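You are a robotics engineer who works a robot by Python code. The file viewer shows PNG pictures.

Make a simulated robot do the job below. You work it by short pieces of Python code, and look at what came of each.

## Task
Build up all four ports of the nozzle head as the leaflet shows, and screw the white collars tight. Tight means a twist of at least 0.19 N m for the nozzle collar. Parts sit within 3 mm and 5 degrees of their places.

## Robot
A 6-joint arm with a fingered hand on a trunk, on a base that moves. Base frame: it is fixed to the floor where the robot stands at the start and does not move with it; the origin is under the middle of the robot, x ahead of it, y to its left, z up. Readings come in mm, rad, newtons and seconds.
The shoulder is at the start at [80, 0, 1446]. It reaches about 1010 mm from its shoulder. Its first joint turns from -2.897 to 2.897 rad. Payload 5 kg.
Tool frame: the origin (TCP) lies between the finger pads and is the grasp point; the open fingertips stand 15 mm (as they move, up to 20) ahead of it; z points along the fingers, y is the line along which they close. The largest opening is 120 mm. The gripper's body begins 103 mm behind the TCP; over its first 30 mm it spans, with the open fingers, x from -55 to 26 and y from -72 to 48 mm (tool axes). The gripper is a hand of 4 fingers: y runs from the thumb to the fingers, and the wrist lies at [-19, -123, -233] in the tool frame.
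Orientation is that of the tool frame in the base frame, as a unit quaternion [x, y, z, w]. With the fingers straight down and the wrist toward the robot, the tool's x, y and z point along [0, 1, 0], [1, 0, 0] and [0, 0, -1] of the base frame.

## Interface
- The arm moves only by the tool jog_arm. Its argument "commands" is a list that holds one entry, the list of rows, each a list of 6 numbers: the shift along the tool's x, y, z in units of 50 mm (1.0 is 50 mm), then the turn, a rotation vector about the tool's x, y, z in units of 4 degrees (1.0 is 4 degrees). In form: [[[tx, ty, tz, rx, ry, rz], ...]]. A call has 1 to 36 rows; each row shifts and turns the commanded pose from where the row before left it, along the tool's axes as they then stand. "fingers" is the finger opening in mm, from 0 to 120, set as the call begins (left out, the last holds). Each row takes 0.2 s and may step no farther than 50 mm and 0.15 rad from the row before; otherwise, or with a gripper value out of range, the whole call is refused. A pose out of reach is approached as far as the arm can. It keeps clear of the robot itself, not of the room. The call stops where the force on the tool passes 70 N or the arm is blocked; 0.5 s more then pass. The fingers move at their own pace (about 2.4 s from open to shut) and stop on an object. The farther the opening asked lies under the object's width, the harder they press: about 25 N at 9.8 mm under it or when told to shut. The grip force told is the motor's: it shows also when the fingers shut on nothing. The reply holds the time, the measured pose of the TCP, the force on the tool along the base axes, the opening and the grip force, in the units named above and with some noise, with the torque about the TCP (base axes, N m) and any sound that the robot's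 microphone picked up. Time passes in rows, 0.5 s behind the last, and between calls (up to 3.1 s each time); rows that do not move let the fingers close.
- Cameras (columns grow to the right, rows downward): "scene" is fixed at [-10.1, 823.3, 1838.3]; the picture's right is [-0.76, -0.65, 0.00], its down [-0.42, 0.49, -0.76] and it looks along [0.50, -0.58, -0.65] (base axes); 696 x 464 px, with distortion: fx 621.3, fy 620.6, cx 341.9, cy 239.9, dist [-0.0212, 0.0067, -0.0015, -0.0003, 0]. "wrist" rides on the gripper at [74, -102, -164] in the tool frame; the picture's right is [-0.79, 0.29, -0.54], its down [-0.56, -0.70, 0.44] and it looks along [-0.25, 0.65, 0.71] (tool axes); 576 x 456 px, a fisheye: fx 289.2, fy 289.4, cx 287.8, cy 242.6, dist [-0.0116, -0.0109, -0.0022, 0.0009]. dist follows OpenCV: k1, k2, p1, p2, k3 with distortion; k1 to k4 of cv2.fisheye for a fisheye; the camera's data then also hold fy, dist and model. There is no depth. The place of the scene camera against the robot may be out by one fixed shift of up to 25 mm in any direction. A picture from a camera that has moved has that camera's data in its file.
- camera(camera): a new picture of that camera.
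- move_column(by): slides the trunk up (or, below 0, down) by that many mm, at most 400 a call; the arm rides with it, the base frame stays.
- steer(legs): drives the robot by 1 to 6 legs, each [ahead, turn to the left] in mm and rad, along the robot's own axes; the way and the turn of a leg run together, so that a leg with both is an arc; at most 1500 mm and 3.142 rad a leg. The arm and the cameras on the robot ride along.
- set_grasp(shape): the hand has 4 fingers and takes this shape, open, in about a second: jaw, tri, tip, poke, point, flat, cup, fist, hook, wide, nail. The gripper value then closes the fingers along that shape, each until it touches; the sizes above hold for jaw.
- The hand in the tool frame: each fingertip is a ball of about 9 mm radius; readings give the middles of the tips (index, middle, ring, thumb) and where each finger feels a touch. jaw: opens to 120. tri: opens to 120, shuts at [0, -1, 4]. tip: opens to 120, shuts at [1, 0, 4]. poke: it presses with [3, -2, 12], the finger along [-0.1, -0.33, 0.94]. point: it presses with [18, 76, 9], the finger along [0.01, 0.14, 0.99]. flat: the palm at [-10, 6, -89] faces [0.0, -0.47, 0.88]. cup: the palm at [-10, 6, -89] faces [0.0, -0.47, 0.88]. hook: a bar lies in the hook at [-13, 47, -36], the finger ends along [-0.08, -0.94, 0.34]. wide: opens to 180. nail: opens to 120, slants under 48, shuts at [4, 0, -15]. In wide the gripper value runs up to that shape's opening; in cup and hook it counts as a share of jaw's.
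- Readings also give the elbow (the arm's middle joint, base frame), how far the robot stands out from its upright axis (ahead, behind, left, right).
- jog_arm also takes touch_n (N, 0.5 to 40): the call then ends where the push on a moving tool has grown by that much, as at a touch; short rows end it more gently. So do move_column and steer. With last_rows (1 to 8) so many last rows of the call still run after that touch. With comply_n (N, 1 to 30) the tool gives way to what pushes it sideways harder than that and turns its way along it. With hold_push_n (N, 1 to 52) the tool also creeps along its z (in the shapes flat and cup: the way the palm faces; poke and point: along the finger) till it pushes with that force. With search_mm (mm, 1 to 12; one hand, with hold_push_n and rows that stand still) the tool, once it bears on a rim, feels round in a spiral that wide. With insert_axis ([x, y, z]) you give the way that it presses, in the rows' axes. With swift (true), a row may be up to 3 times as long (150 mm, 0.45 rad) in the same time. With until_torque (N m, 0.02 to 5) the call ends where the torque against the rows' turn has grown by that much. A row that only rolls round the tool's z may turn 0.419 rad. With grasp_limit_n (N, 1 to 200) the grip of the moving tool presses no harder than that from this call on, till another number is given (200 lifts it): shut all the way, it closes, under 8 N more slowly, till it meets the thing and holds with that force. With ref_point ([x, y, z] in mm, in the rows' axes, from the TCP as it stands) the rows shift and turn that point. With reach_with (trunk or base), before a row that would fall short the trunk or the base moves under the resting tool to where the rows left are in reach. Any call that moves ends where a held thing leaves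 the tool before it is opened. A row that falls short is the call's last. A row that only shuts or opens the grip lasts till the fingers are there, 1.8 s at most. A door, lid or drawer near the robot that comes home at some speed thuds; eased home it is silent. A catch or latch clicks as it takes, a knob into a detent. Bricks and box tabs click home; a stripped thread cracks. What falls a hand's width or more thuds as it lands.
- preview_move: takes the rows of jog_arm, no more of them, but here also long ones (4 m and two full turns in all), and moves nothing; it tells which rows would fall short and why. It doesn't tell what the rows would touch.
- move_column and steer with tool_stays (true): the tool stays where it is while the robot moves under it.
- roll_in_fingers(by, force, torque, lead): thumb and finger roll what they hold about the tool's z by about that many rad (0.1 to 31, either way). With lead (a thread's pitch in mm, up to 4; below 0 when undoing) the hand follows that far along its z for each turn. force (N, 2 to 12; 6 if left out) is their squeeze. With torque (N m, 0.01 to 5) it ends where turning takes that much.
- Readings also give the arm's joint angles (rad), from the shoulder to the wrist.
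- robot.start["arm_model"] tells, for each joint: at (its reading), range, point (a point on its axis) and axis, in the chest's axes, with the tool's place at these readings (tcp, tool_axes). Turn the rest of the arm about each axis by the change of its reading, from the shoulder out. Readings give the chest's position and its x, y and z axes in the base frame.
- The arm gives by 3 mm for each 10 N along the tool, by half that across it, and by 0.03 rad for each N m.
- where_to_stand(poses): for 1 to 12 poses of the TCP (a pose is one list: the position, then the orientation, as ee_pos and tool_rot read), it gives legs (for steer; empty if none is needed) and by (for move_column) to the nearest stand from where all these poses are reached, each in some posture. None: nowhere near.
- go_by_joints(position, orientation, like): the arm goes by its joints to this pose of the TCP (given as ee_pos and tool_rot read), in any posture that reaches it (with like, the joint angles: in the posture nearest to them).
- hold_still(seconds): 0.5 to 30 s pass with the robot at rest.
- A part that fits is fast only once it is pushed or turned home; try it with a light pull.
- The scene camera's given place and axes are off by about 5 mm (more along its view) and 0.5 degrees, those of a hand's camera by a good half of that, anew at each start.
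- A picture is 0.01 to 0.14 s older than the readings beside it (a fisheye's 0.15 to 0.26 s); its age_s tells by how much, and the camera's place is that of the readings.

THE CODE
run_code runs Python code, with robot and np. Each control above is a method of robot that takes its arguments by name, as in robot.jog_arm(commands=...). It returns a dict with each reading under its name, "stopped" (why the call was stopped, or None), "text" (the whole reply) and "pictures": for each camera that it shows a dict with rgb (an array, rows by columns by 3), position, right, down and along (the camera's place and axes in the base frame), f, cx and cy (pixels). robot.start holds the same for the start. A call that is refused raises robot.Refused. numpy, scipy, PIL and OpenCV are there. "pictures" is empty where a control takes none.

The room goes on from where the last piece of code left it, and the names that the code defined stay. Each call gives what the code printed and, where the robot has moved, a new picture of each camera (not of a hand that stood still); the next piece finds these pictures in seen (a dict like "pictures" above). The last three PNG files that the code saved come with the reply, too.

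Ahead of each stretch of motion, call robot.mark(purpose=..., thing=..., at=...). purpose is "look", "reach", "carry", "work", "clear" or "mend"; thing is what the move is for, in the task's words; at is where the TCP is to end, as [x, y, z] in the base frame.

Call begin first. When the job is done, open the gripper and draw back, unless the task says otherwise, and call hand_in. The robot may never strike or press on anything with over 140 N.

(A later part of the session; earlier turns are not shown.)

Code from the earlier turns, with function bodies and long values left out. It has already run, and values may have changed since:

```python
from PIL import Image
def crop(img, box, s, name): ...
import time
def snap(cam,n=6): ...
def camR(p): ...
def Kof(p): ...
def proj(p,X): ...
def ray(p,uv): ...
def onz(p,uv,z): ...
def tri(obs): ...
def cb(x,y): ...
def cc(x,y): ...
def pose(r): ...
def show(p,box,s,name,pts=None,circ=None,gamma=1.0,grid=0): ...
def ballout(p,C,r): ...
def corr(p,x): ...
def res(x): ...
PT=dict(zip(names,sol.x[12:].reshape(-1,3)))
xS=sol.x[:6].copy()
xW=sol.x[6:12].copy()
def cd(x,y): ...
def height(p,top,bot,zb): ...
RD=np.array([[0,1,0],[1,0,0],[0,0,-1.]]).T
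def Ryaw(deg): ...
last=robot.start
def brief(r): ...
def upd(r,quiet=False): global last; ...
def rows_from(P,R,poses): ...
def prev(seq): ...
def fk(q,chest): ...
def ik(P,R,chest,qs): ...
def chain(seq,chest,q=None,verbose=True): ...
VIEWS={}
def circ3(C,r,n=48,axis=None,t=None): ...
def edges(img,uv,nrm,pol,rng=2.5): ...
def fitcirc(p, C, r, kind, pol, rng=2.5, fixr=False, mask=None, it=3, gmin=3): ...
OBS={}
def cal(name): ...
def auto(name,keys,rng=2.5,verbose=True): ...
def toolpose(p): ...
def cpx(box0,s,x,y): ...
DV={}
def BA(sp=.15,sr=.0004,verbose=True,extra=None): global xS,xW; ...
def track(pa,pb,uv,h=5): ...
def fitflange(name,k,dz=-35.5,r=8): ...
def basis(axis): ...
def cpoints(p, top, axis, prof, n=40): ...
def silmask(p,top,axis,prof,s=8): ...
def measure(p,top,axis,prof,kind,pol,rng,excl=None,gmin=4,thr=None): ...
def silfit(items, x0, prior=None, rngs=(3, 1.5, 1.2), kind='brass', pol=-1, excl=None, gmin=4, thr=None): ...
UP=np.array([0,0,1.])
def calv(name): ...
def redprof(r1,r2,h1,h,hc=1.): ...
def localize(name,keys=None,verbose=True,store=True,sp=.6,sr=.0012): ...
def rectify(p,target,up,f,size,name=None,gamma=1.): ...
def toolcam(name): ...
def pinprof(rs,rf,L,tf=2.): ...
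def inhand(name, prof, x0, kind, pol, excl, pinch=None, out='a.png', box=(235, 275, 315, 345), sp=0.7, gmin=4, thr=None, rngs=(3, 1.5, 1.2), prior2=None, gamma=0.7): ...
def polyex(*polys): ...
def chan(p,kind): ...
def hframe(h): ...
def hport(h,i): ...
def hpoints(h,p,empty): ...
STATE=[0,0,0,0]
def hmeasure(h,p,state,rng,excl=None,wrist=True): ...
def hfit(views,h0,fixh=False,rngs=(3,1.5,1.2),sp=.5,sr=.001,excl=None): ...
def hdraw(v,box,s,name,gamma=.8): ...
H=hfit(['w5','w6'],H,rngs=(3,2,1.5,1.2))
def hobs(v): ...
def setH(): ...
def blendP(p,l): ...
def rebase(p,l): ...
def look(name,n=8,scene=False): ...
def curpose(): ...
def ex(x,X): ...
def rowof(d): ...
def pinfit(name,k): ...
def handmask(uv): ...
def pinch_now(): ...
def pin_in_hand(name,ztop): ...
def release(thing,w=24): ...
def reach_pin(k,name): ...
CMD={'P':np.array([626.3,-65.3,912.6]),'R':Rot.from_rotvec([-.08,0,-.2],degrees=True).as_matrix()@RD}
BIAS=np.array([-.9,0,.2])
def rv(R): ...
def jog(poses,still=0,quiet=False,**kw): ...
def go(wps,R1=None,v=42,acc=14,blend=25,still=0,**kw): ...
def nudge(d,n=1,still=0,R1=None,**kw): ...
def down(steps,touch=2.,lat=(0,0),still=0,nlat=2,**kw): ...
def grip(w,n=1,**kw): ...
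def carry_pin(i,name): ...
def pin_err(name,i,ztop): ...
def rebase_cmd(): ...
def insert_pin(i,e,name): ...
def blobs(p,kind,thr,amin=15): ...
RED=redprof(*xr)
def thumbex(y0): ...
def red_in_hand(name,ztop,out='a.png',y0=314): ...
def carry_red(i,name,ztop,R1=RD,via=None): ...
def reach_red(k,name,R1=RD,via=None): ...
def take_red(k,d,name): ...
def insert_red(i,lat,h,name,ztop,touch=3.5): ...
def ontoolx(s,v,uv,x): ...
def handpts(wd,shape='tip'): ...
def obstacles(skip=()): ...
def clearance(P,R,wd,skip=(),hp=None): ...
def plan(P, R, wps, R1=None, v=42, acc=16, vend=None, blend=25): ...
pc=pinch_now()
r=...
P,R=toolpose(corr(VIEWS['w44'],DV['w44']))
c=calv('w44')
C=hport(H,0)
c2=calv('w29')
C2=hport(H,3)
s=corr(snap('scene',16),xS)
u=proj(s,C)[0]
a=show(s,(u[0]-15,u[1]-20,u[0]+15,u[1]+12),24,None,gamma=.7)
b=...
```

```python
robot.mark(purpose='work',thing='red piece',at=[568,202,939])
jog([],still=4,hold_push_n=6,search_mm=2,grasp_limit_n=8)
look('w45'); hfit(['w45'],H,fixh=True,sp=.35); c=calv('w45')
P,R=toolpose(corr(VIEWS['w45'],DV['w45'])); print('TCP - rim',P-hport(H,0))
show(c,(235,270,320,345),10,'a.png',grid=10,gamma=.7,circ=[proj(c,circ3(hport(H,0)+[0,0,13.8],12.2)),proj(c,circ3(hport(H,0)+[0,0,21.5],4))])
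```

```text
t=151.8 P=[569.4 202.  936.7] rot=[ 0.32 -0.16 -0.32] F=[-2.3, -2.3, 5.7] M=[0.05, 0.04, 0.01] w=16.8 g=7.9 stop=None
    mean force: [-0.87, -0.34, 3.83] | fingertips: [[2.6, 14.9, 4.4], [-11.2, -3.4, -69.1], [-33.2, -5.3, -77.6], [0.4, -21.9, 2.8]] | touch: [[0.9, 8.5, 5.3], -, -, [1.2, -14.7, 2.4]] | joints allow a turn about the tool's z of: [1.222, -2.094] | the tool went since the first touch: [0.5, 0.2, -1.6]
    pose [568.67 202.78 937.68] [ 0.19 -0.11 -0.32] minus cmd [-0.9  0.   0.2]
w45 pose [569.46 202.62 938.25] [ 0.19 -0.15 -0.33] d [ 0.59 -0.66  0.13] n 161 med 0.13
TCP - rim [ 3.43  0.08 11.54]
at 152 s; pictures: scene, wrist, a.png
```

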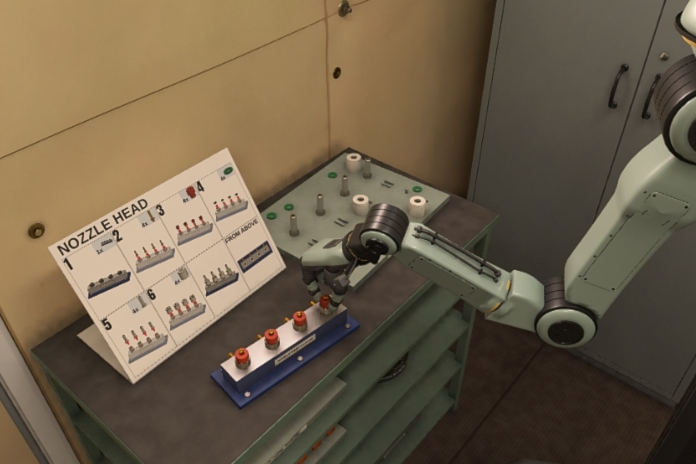

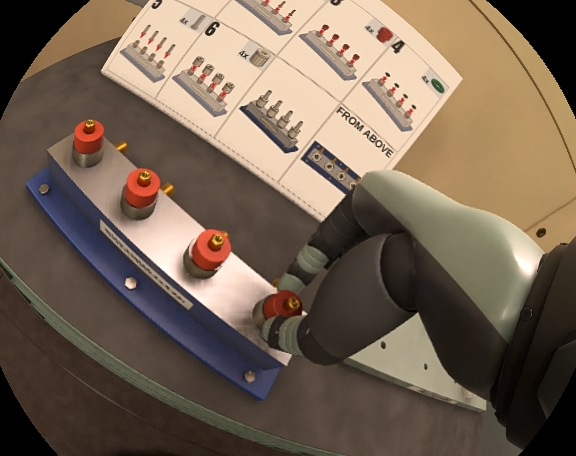

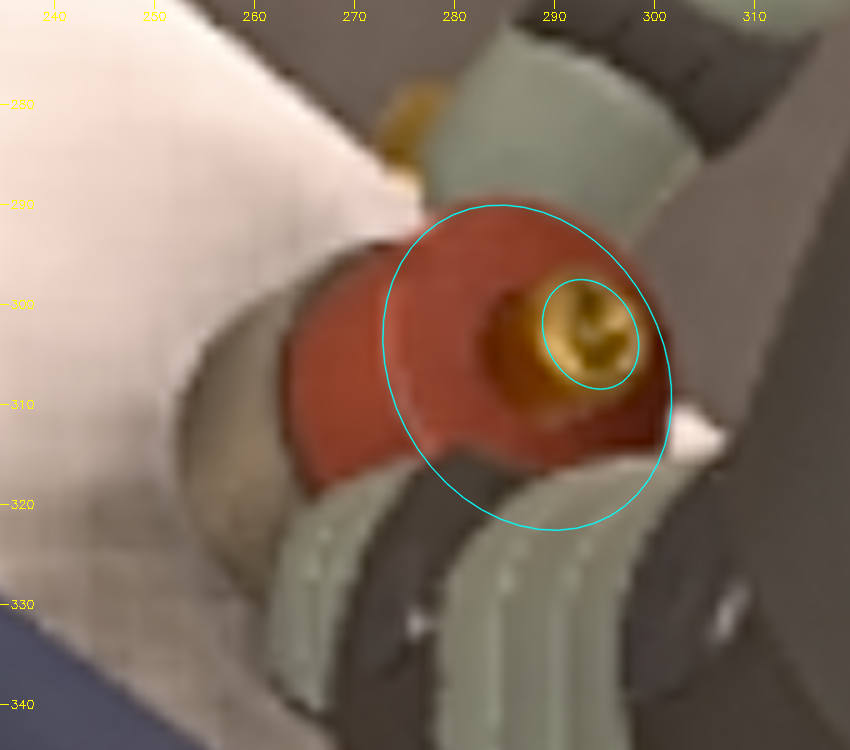

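```python
STATE[0]=2
ch0=np.array(last['chest position']); print(ch0)
def reachtest(P,R,dz,q=None):
    ch=np.array([1,-.6,1445.4+dz]); P=np.array(P,float); az=np.arctan2(P[1],P[0]-80)
    q,e=ik(P,R,ch,np.array([-az,.6,0,1.3,0,-1.4,0]))
    return q,e
for dz in [-100,-130,-160,-190]:
    print('trunk',dz)
    for nm,P,yaw in [('ring1',[898,31,872],0),('ring2',[890,-23,872],0),('ring3',[897,-199,872],-10),('ring3',[897,-199,872],-25),('colD',[874,-261,905],-25),('noz4',[822,-256,930],0),('port1',[566,202,975],0),('port1',[566,202,1030],0),('port4',[595,405,1030],0),('mid',[620,60,990],0),('mid',[680,60,990],0)]:
        q,e=reachtest(P,Ryaw(yaw),dz); print('  ',nm,P,yaw,q,'%.1f'%e)
```

```text
[  -1.1    0.2 1445.4]
trunk -100
   ring1 [898, 31, 872] 0 [-0.02  0.95  0.    0.63 -0.01 -0.93  0.02] 0.0
   ring2 [890, -23, 872] 0 [ 0.06  0.91  0.    0.7   0.04 -0.97 -0.07] 0.0
   ring3 [897, -199, 872] -10 [ 0.28  1.15  0.    0.21  0.09 -0.71 -0.15] 6.1
   ring3 [897, -199, 872] -25 [ 0.23  1.15  0.    0.21 -0.18 -0.73  0.3 ] 3.3
   colD [874, -261, 905] -25 [ 0.32  1.04  0.    0.55 -0.08 -0.95  0.14] 0.0
   noz4 [822, -256, 930] 0 [ 0.42  0.88  0.    0.95  0.26 -1.23 -0.43] 0.0
   port1 [566, 202, 975] 0 [-0.47  0.31  0.    2.15 -0.29 -1.85  0.3 ] 0.0
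   port1 [566, 202, 1030] 0 [-0.47  0.42  0.    2.19 -0.3  -2.    0.25] 0.0
   port4 [595, 405, 1030] 0 [-0.78  0.67  0.    1.69 -0.45 -1.84  0.54] 0.0
   mid [620, 60, 990] 0 [-0.1   0.36  0.    2.12 -0.06 -1.84  0.06] 0.0
   mid [680, 60, 990] 0 [-0.09  0.47  0.    1.93 -0.05 -1.75  0.06] 0.0
trunk -130
   ring1 [898, 31, 872] 0 [-0.02  0.94  0.    0.73 -0.01 -1.03  0.02] 0.0
   ring2 [890, -23, 872] 0 [ 0.06  0.91  0.    0.8   0.04 -1.06 -0.07] 0.0
   ring3 [897, -199, 872] -10 [ 0.28  1.13  0.    0.35  0.08 -0.83 -0.14] 0.0
   ring3 [897, -199, 872] -25 [ 0.23  1.08  0.    0.44 -0.16 -0.9   0.26] 0.0
   colD [874, -261, 905] -25 [ 0.32  1.03  0.    0.66 -0.08 -1.04  0.13] 0.0
   noz4 [822, -256, 930] 0 [ 0.42  0.9   0.    1.    0.26 -1.3  -0.41] 0.0
   port1 [566, 202, 975] 0 [-0.47  0.37  0.    2.18 -0.29 -1.94  0.28] 0.0
   port1 [566, 202, 1030] 0 [-0.47  0.48  0.    2.21 -0.32 -2.08  0.23] 0.0
   port4 [595, 405, 1030] 0 [-0.78  0.71  0.    1.71 -0.46 -1.89  0.51] 0.0
   mid [620, 60, 990] 0 [-0.1   0.42  0.    2.15 -0.06 -1.92  0.06] 0.0
   mid [680, 60, 990] 0 [-0.09  0.52  0.    1.95 -0.05 -1.82  0.06] 0.0
trunk -160
   ring1 [898, 31, 872] 0 [-0.02  0.95  0.    0.81 -0.01 -1.11  0.02] 0.0
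   ring2 [890, -23, 872] 0 [ 0.06  0.92  0.    0.87  0.04 -1.14 -0.07] 0.0
   ring3 [897, -199, 872] -10 [ 0.28  1.08  0.    0.53  0.07 -0.97 -0.12] 0.0
   ring3 [897, -199, 872] -25 [ 0.23  1.06  0.    0.58 -0.14 -1.01  0.24] 0.0
   colD [874, -261, 905] -25 [ 0.32  1.03  0.    0.73 -0.07 -1.12  0.12] 0.0
   noz4 [822, -256, 930] 0 [ 0.42  0.92  0.    1.04  0.25 -1.36 -0.39] 0.0
   port1 [566, 202, 975] 0 [-0.47  0.43  0.    2.2  -0.3  -2.02  0.25] 0.0
   port1 [566, 202, 1030] 0 [-0.47  0.55  0.    2.22 -0.33 -2.16  0.2 ] 0.0
   port4 [595, 405, 1030] 0 [-0.78  0.77  0.    1.71 -0.47 -1.95  0.48] 0.0
   mid [620, 60, 990] 0 [-0.1   0.48  0.    2.17 -0.06 -2.    0.05] 0.0
   mid [680, 60, 990] 0 [-0.09  0.57  0.    1.97 -0.05 -1.9   0.05] 0.0
trunk -190
   ring1 [898, 31, 872] 0 [-0.02  0.96  0.    0.87 -0.01 -1.19  0.02] 0.0
   ring2 [890, -23, 872] 0 [ 0.06  0.94  0.    0.92  0.04 -1.22 -0.06] 0.0
   ring3 [897, -199, 872] -10 [ 0.28  1.08  0.    0.63  0.07 -1.07 -0.12] 0.0
   ring3 [897, -199, 872] -25 [ 0.23  1.06  0.    0.67 -0.14 -1.1   0.23] 0.0
   colD [874, -261, 905] -25 [ 0.32  1.05  0.    0.79 -0.07 -1.19  0.12] 0.0
   noz4 [822, -256, 930] 0 [ 0.42  0.95  0.    1.07  0.25 -1.42 -0.38] 0.0
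   port1 [566, 202, 975] 0 [-0.47  0.5   0.    2.21 -0.32 -2.09  0.22] 0.0
   port1 [566, 202, 1030] 0 [-0.47  0.63  0.    2.22 -0.35 -2.23  0.17] 0.0
   port4 [595, 405, 1030] 0 [-0.78  0.82  0.    1.72 -0.48 -2.    0.46] 0.0
   mid [620, 60, 990] 0 [-0.1   0.55  0.    2.18 -0.07 -2.08  0.05] 0.0
   mid [680, 60, 990] 0 [-0.09  0.63  0.    1.98 -0.06 -1.96  0.05] 0.0
at 152 s; pictures: none, as the robot has not moved
```

```python
release('red piece',w=38)
robot.mark(purpose='reach',thing='green ring',at=[684,-291,874])
rebase_cmd(); P=CMD['P']+BIAS
go([P+[0,0,30],P+[10,-40,50]],RD,blend=15)
upd(robot.set_grasp(shape='nail'))
rebase_cmd()
go([np.r_[PT['ring4'][:2]+[0,-3],992]],RD,fingers=34,still=2)
look('w46',scene=True); localize('w46',sp=.35,sr=.001)
P,R=toolpose(corr(VIEWS['w46'],DV['w46'])); w=calv('w46'); s=corr(VIEWS['w46_s'],xS)
show(w,(250,220,400,380),6,'a.png',circ=[ballout(w,P+R@t,9) for t in w['tips']],grid=10,gamma=.7)
u=proj(s,P)[0]; show(s,(u[0]-35,u[1]-50,u[0]+35,u[1]+20),13,'b.png',circ=[ballout(s,P+R@t,9) for t in w['tips']],grid=10,gamma=.6)
show(s,(215,280,365,390),7,'c.png',grid=10,gamma=.8)
```

```text
t=154.2 P=[569.6 202.2 937.2] rot=[ 0.16  0.   -0.32] F=[0.7, 0.0, -0.5] M=[0.0, -0.03, -0.01] w=37.6 g=0.0 stop=None
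    mean force: [-0.03, -0.35, 0.42] | fingertips: [[0.4, 28.8, 5.4], [-12.4, -4.9, -56.7], [-32.9, -7.6, -66.8], [0.2, -28.8, 3.2]] | joints allow a turn about the tool's z of: [1.047, -2.094]
    pose [569.12 202.31 938.65] [ 0.16 -0.05 -0.31] minus cmd [-0.44 -0.48  1.18]
t=155.6 P=[581.4 161.6 985.8] rot=[0.32 0.   0.32] F=[-1.0, -0.8, 0.6] M=[-0.01, 0.01, 0.02] w=37.3 g=0.0 stop=None
    fingertips: [[0.4, 28.8, 5.4], [-11.4, -5.2, -55.9], [-32.9, -7.6, -66.8], [0.2, -28.8, 3.2]] | joints allow a turn about the tool's z of: [1.047, -1.745]
    pose [580.44 161.14 987.11] [ 0.21 -0.21  0.32] minus cmd [ 0.86 -1.17 -1.45]
t=156.5 P=[581.5 161.7 985.6] rot=[ 0.24 -0.08  0.32] F=[0.0, 0.1, 0.0] M=[0.01, 0.01, -0.01] w=109.0 g=0.0 stop=None
    fingertips: [[0.5, 67.7, 3.1], [-11.4, -5.2, -55.9], [-32.9, -7.6, -66.8], [0.2, -69.1, 2.6]]
t=160.1 P=[ 682.9 -295.5  989.7] rot=[-0.08  0.08 -0.08] F=[0.4, -0.4, 0.7] M=[-0.01, 0.0, 0.02] w=34.7 g=0.1 stop=None
    mean force: [-0.3, -0.27, 0.08] | fingertips: [[3.1, 25.3, -14.8], [-11.4, -5.2, -55.9], [-32.9, -7.6, -66.8], [2.9, -28.0, -15.5]] | joints allow a turn about the tool's z of: [2.443, -1.222]
    pose [ 682.31 -294.98  991.46] [-0.24  0.05 -0.05] minus cmd [-2.81 -0.6  -0.34]
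w46 loc [ 683.   -294.01  990.96] [-0.19  0.07 -0.02] n 6 rms 0.27
at 160 s; pictures: scene, wrist, a.png, b.png, c.png
```

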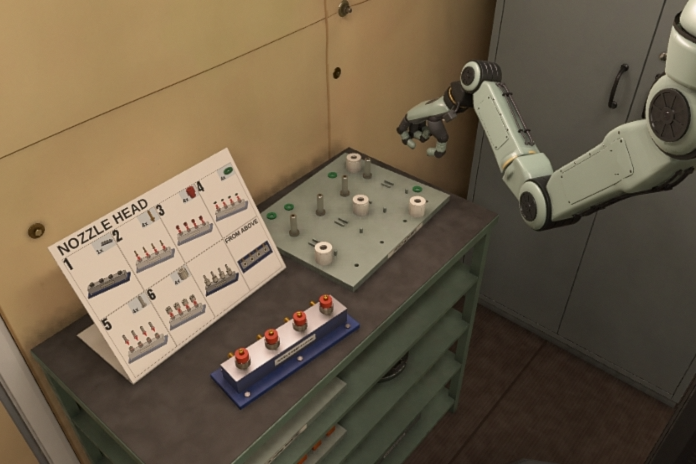

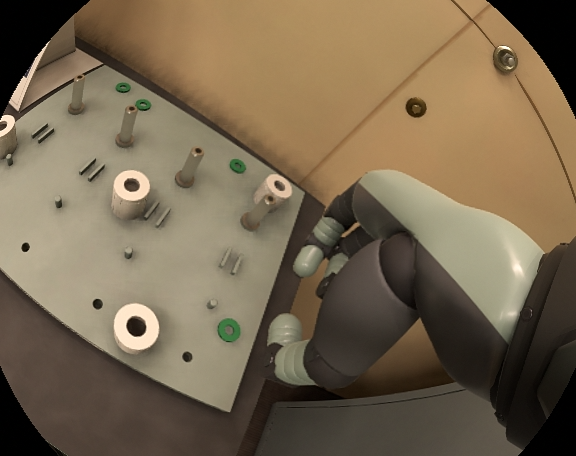

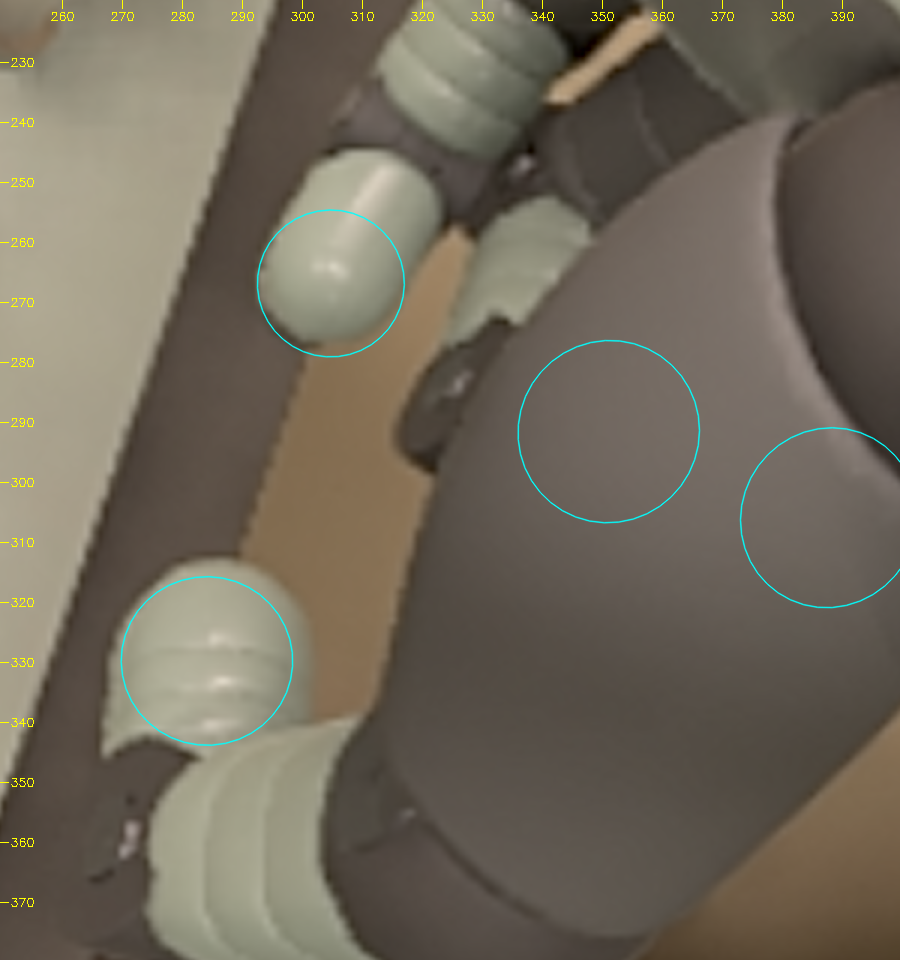

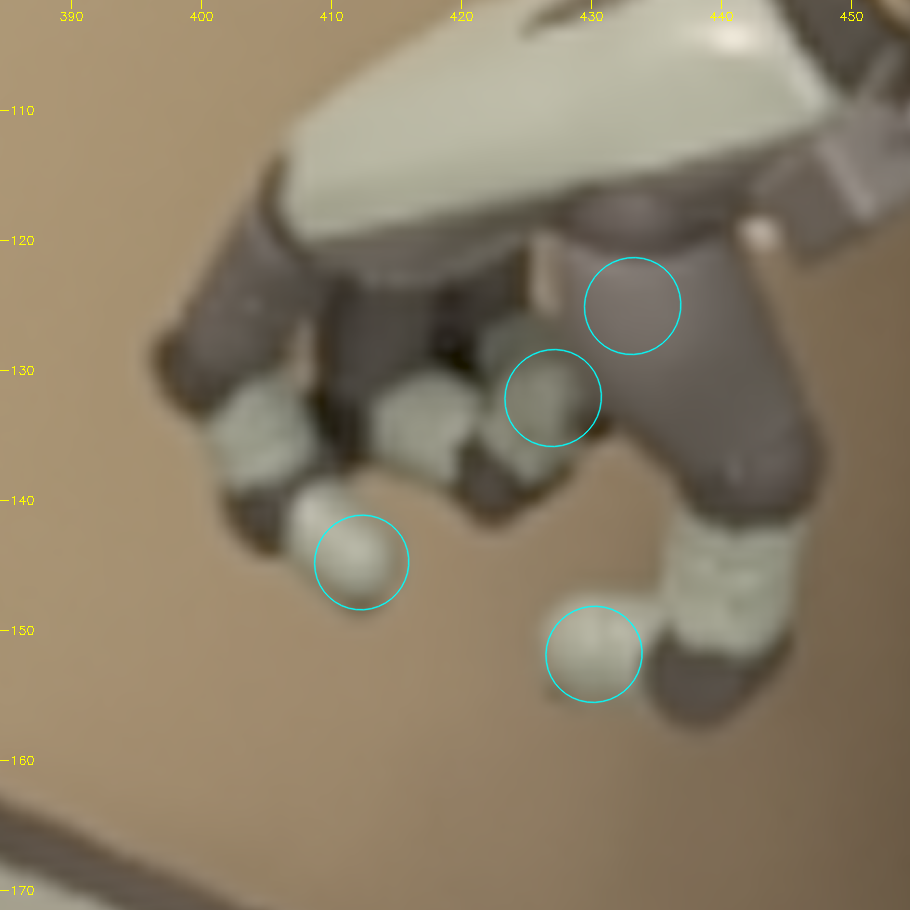

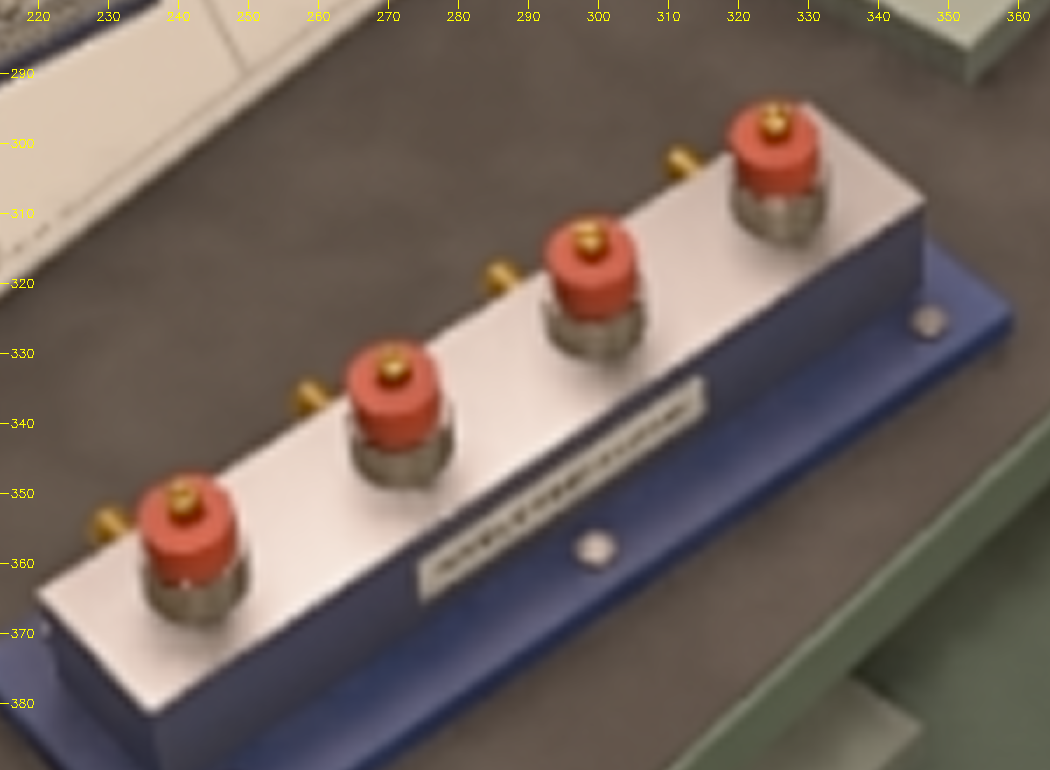

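```python
upd(robot.move_column(by=-100))
rebase_cmd()
look('w47',scene=True); P,R=localize('w47',sp=.6,sr=.001)
w=calv('w47'); s=corr(VIEWS['w47_s'],xS)
show(w,(240,250,340,360),9,'a.png',pts=proj(w,PT['ring4']),grid=10,gamma=.7)
u=proj(s,P)[0]; show(s,(u[0]-35,u[1]-40,u[0]+35,u[1]+25),13,'b.png',grid=10,gamma=.6)
def ringprof(r,t): return [(r,0),(r,-t)]
vs=['w1b','w2','w46','w47']
for v in vs:
    f=fitcirc(calv(v),PT['ring4']+[0,0,1],5,'green',1); print(v,f)
```

```text
t=161.9 P=[ 682.6 -294.8  891.3] rot=[-0.16  0.   -0.08] F=[-0.1, -0.1, -0.5] M=[-0.02, 0.0, -0.03] w=34.7 g=0.0 stop=None
    fingertips: [[3.1, 25.3, -14.8], [-11.4, -5.2, -55.9], [-32.9, -7.6, -66.8], [2.9, -28.0, -15.5]]
w47 loc [ 683.43 -294.55  891.6 ] [-0.36 -0.04 -0.09] n 5 rms 0.44
w1b {'C': array([ 683.53, -291.21,  883.04]), 'r': np.float64(4.7722512206828185), 'uv': array([220.57, 279.08]), 'rms': np.float64(0.06774011790316836), 'n': 48}
w2 {'C': array([ 683.17, -290.94,  883.04]), 'r': np.float64(4.558743843945652), 'uv': array([288.98, 296.48]), 'rms': np.float64(0.28818425325953756), 'n': 41}
w46 {'C': array([ 683.87, -291.3 ,  883.04]), 'r': np.float64(4.871432014189111), 'uv': array([228.72, 329.8 ]), 'rms': np.float64(0.11277738970415117), 'n': 48}
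w47 {'C': array([ 683.75, -290.94,  883.04]), 'r': np.float64(4.633318484183761), 'uv': array([277.26, 303.51]), 'rms': np.float64(0.3726854357829052), 'n': 48}
at 162 s; pictures: scene, wrist, a.png, b.png
```

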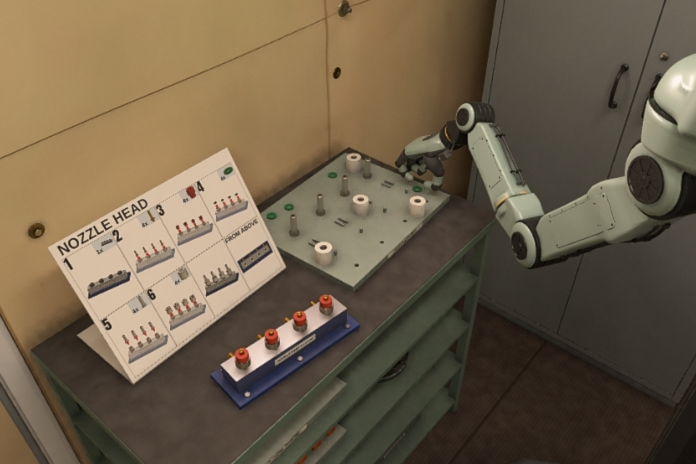

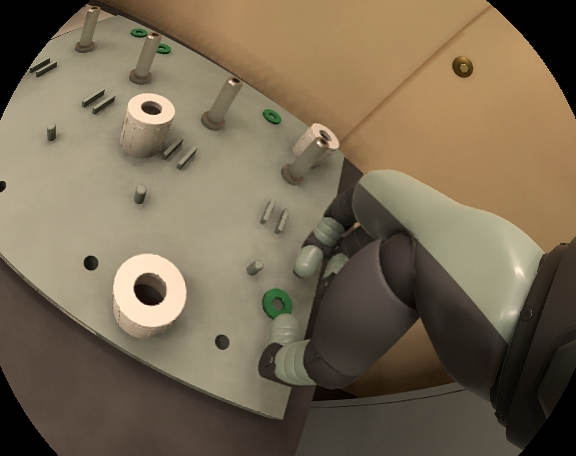

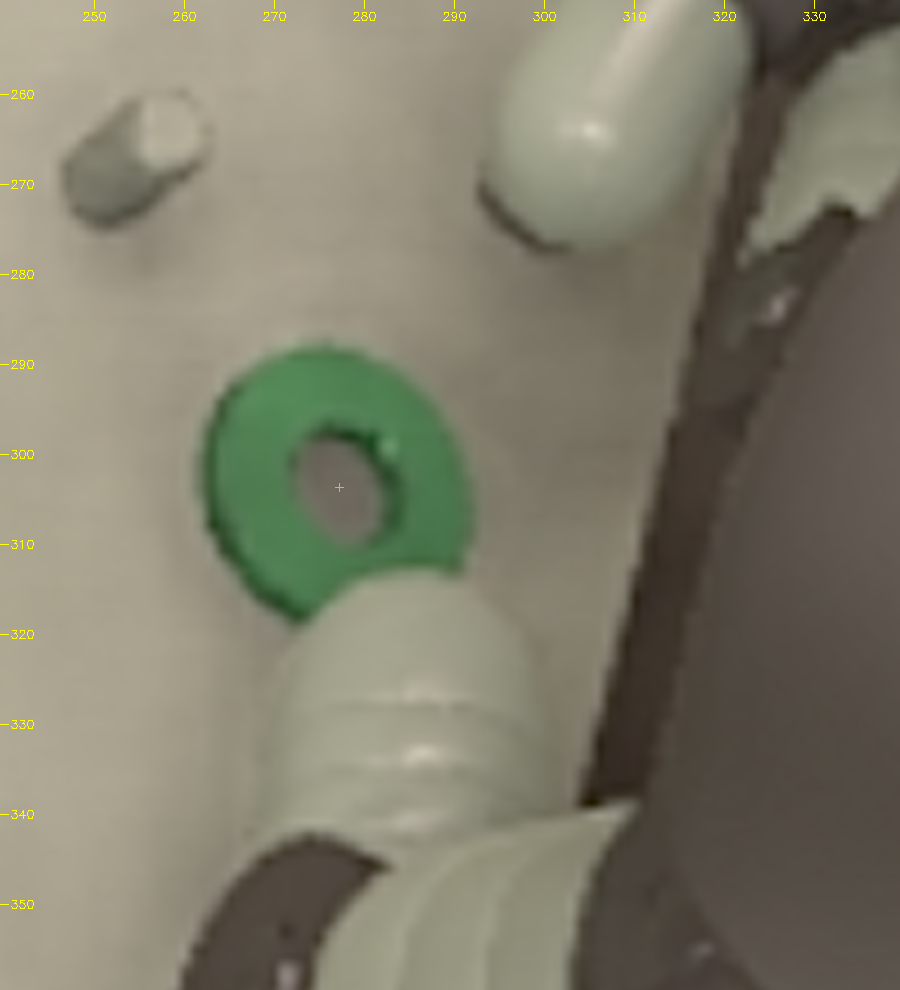

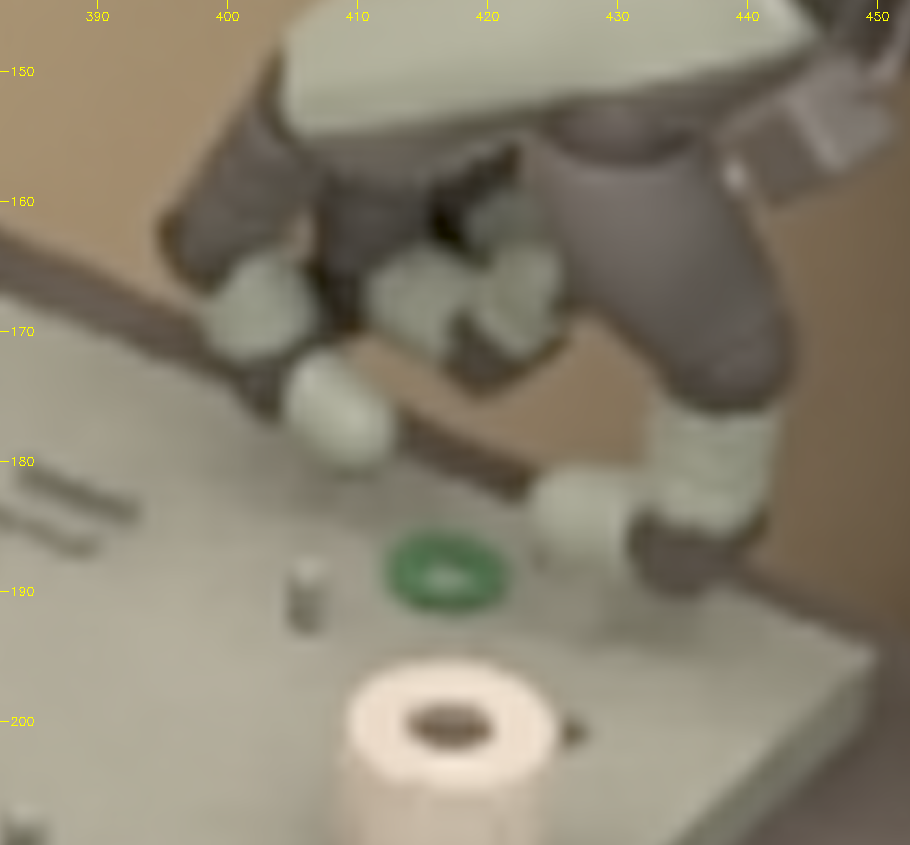

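```python
t=time.time()
for k in list(OBS):
    if k[0] in('w10','w11','w24','w26','w27','w25') and k[1] in('red2',): del OBS[k]
for v in ['w12','w17','w21','w23','w28','w34','w38','w42']: hobs(v)
BA(sp=.4,sr=.001,extra=ex,verbose=False); print(time.time()-t); setH()
print('W',xW[:3],xW[3:]*1e3,'H',H)
for k in PT:
    if k[:3] in('col','rin','noz','hol','por'): print(k,PT[k],end='; ')
P,R=localize('w47',sp=.6,sr=.001)
items=[(calv(v),lambda x:(x[:3],UP,ringprof(x[3],x[4]))) for v in ['w1b','w46','w47','w36']]
xg,info=silfit(items,np.r_[PT['ring4']+[0,0,1.5],12.1,3.2],kind='green',excl=lambda uv:(uv[:,0]>270)&(uv[:,0]<300)&(uv[:,1]>310)&(uv[:,1]<330),rngs=(2,1.2,1.2)); print(xg,info['rms'],info['n'])
```

```text
34.6168098449707
W [-1.05 -2.31 -5.75] [ 3.1  -0.44  2.85] H [580.53 303.07 927.03   0.14  68.08  14.18   9.66  15.42  26.15 135.12]
colA [692.49  67.33 917.61]; colB [ 741.04 -126.25  917.63]; colC [ 629.14 -210.11  917.65]; colD [ 873.91 -261.91  917.63]; ring1 [897.68  30.14 882.59]; ring2 [889.7  -23.46 882.58]; ring3 [ 897.06 -199.7   882.59]; ring4 [ 684.08 -291.76  882.59]; noz1 [807.46  43.33 935.76]; noz2 [812.81 -57.34 935.76]; noz3 [ 817.22 -157.11  935.76]; noz4 [ 821.91 -256.84  935.76]; port1 [566.12 201.97 927.04]; port2 [575.72 269.37 927.04]; port3 [585.33 336.77 927.03]; port4 [594.93 404.17 927.02]; hole1 [623.54  33.88 879.64]; hole2 [628.25 -66.02 879.45]; hole3 [ 632.95 -165.87  879.55]; hole4 [ 637.61 -265.71  879.56]; w47 loc [ 683.04 -294.67  892.07] [-0.3  -0.04 -0.11] n 4 rms 0.04
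[ 684.09 -291.89  883.57   12.19    2.24] 0.17986313307470678 172
at 162 s; pictures: none, as the robot has not moved
```

```python
rebase_cmd()
down([3,3,3]+[1.2]*10,touch=3,lat=(2.3,-.1))
look('w48',scene=True); P,R=localize('w48',sp=.5,sr=.001); print('ring in tool',R.T@(xg[:3]-P))
w=calv('w48'); s=corr(VIEWS['w48_s'],xS)
show(w,(250,245,350,355),9,'a.png',pts=proj(w,xg[:3]),grid=10,gamma=.7)
u=proj(s,P)[0]; show(s,(u[0]-35,u[1]-40,u[0]+35,u[1]+25),13,'b.png',grid=10,gamma=.6)
```

```text
t=165.2 P=[ 684.8 -294.   872.1] rot=[-0.08 -0.08 -0.08] F=[-0.6, 0.2, 0.9] M=[0.02, -0.06, 0.02] w=34.6 g=0.1 stop=stopped in row 13: the force on the tool changed by as much as was asked; the commanded pose now lies on the row's line, as far along as the tool got
    fingertips: [[3.1, 25.3, -14.8], [-11.4, -5.2, -55.9], [-32.9, -7.6, -66.8], [2.9, -26.6, -16.4]] | touch: [[7.8, 21.2, -6.3], -, -, -] | joints allow a turn about the tool's z of: [2.269, -1.047] | stopped in row 13: the force on the tool changed by as much as was asked; the commanded pose now lies on the row's line, as far along as the tool got
    pose [ 685.13 -294.36  872.41] [-0.26  0.05 -0.02] minus cmd [0.45 0.43 0.2 ]
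w48 loc [ 685.61 -294.08  872.89] [-0.23  0.01 -0.09] n 4 rms 0.07
ring in tool [  2.14  -1.52 -10.69]
at 165 s; pictures: scene, wrist, a.png, b.png
```

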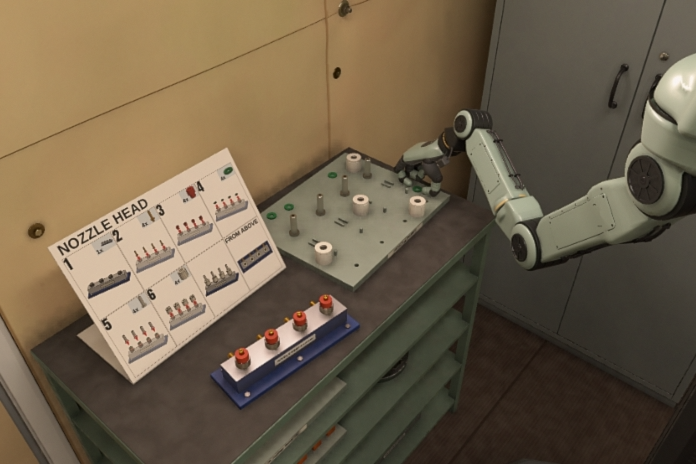

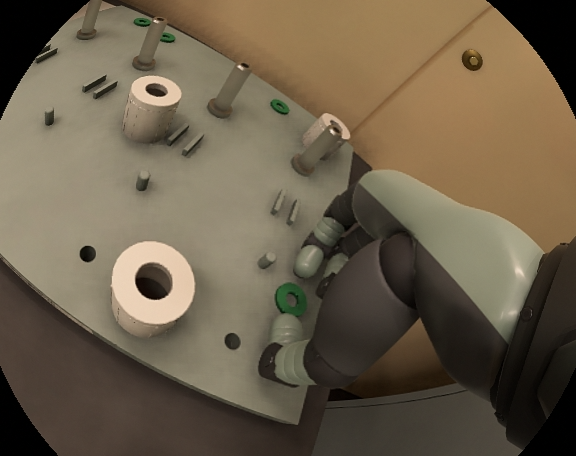

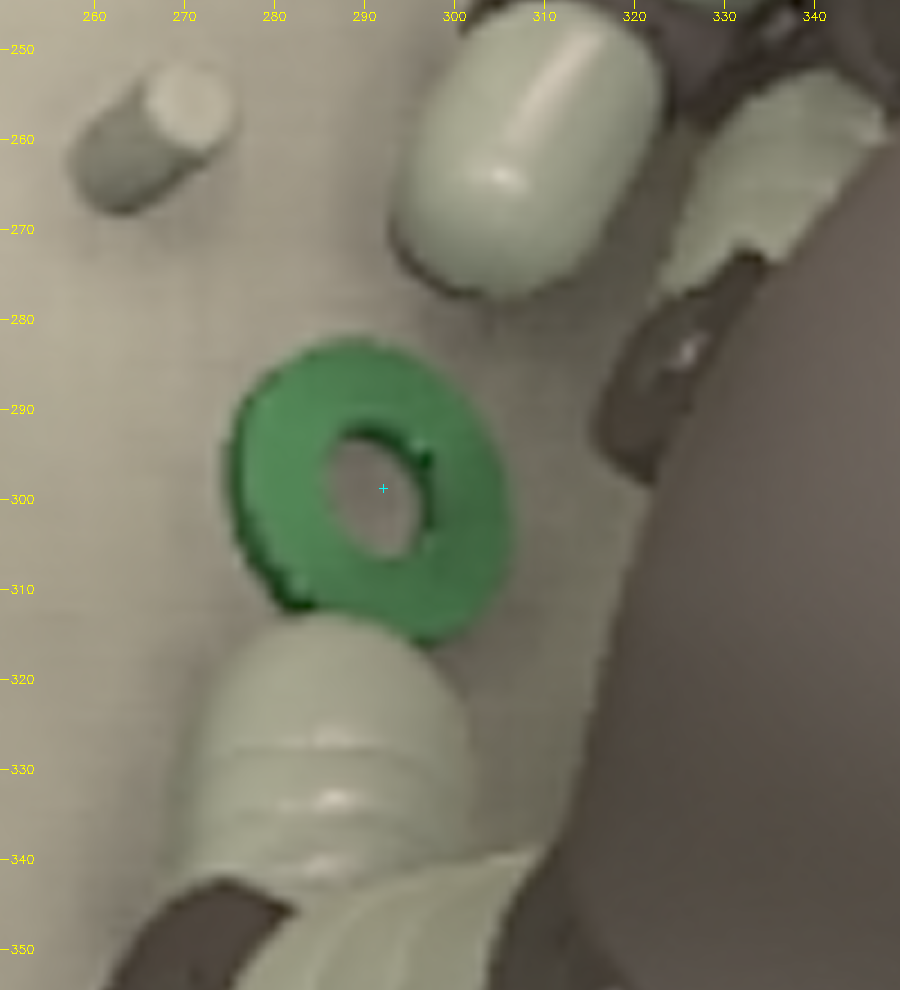

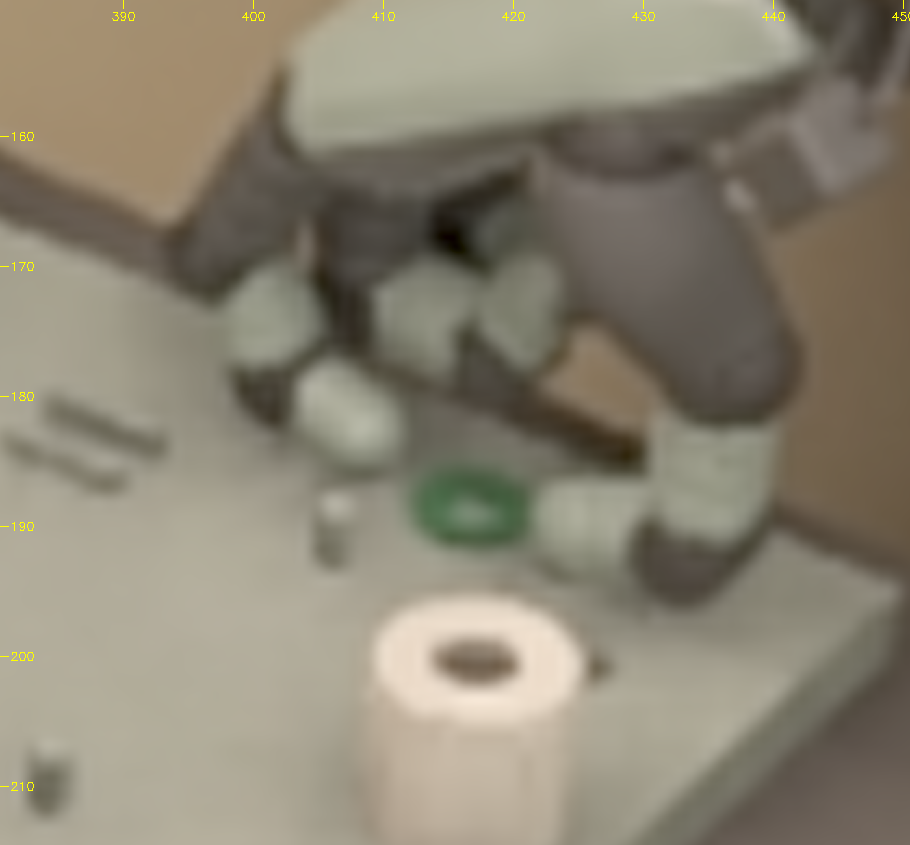

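```python
nudge([0,-.9,0],n=1,still=7,fingers=0,grasp_limit_n=5,hold_push_n=3)
look('w49',scene=True); P,R=localize('w49',sp=.5,sr=.001); print('ring was in tool',R.T@(xg[:3]-P))
w=calv('w49'); s=corr(VIEWS['w49_s'],xS)
show(w,(250,245,350,355),9,'a.png',pts=proj(w,xg[:3]),grid=10,gamma=.7)
u=proj(s,P)[0]; show(s,(u[0]-35,u[1]-40,u[0]+35,u[1]+25),13,'b.png',grid=10,gamma=.6)
```

```text
t=167.8 P=[ 685.  -296.8  872.4] rot=[-0.08 -0.08 -0.08] F=[-0.2, 0.0, 3.2] M=[0.02, -0.01, -0.03] w=17.3 g=4.9 stop=None
    mean force: [0.16, -0.35, 3.16] | fingertips: [[5.0, 16.8, -13.3], [-11.2, -4.7, -67.1], [-32.8, -6.3, -76.2], [2.9, -20.8, -16.2]] | touch: [[2.8, 11.3, -7.2], -, -, [3.2, -13.6, -8.6]] | joints allow a turn about the tool's z of: [2.269, -1.047]
    pose [ 684.28 -295.66  873.29] [-0.19  0.01 -0.16] minus cmd [-0.4  0.   0.2]
w49 loc [ 684.87 -295.05  873.5 ] [-0.24 -0.01 -0.11] n 4 rms 0.09
ring was in tool [  3.12  -0.78 -10.08]
at 168 s; pictures: scene, wrist, a.png, b.png
```

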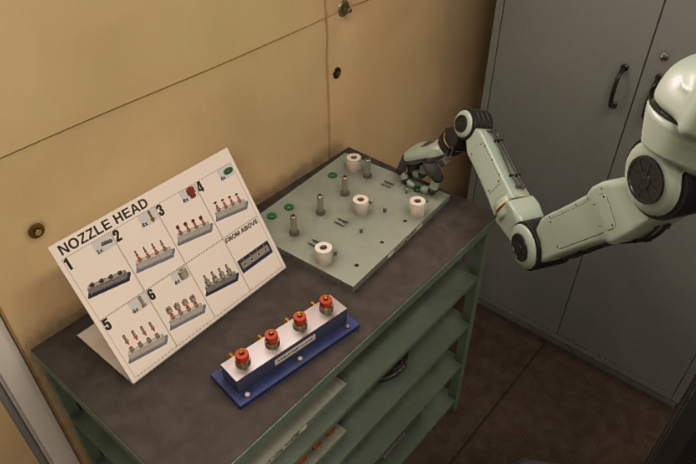

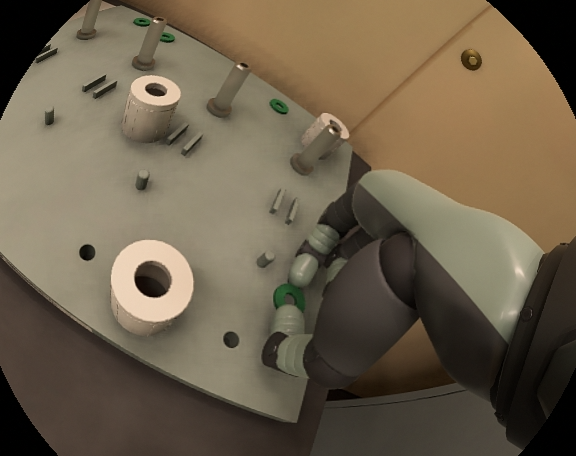

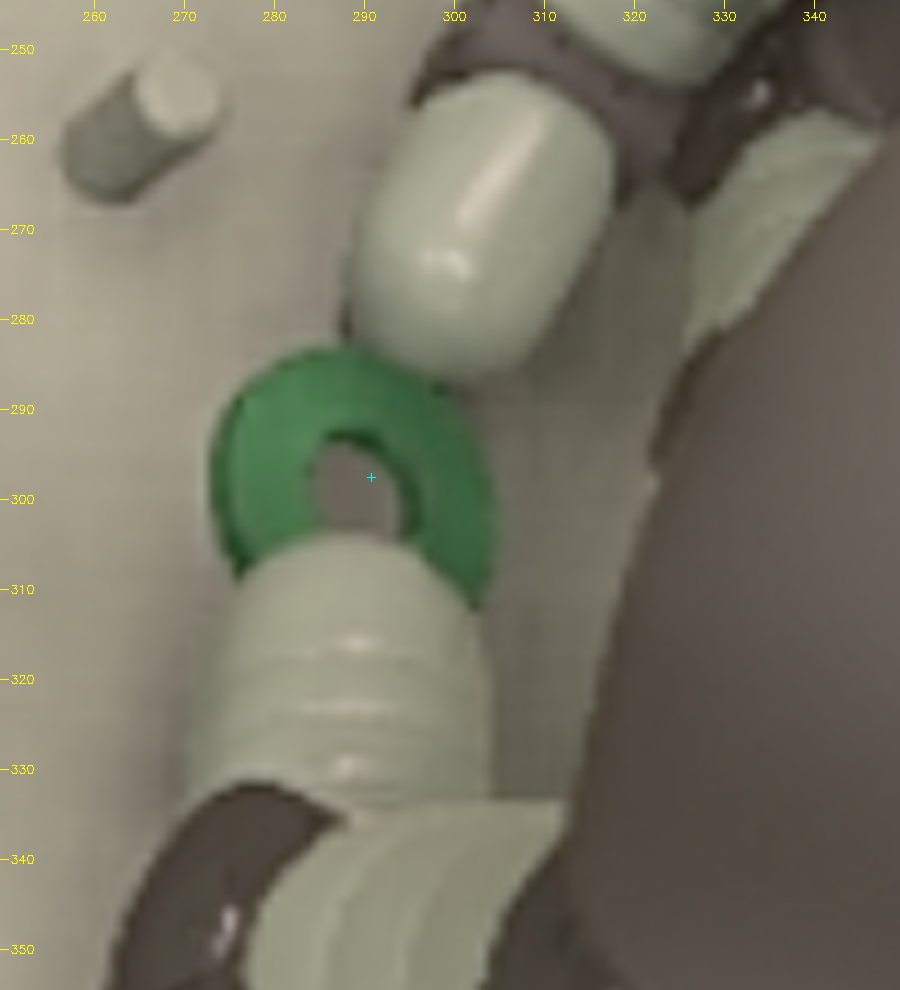

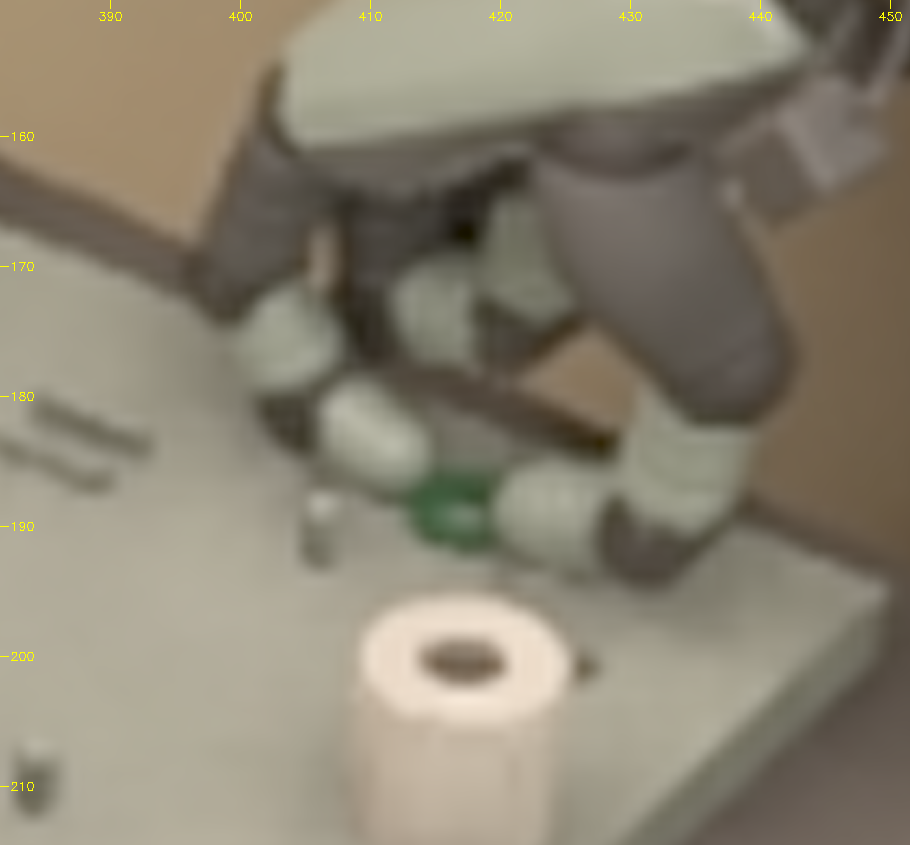

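```python
robot.mark(purpose='carry',thing='green ring',at=[596,402,936])
rebase_cmd()
nudge([0,0,32],n=4,still=2)
look('w50',scene=True); P,R=localize('w50',sp=.5,sr=.001)
w=calv('w50'); s=corr(VIEWS['w50_s'],xS)
show(w,(255,260,325,335),12,'a.png',grid=10,gamma=.7)
u=proj(s,P)[0]; show(s,(u[0]-30,u[1]-30,u[0]+30,u[1]+25),14,'b.png',grid=10,gamma=.6)
```

```text
t=169.3 P=[ 684.3 -295.6  901.8] rot=[-0.08  0.08 -0.08] F=[-0.3, -0.2, -0.3] M=[0.02, -0.03, 0.01] w=17.1 g=4.9 stop=None
    mean force: [-0.05, 0.02, -0.03] | fingertips: [[4.1, 17.2, -14.1], [-11.2, -4.7, -67.1], [-32.8, -6.3, -76.2], [2.9, -20.8, -16.2]] | touch: [[2.5, 8.9, -6.8], -, -, [2.6, -15.1, -7.9]] | joints allow a turn about the tool's z of: [2.443, -1.222]
    pose [ 684.51 -295.85  902.62] [-0.2   0.02 -0.02] minus cmd [-0.22 -0.18 -2.57]
w50 loc [ 685.09 -295.52  903.13] [-0.23  0.01 -0.05] n 5 rms 0.08
at 169 s; pictures: scene, wrist, a.png, b.png
```

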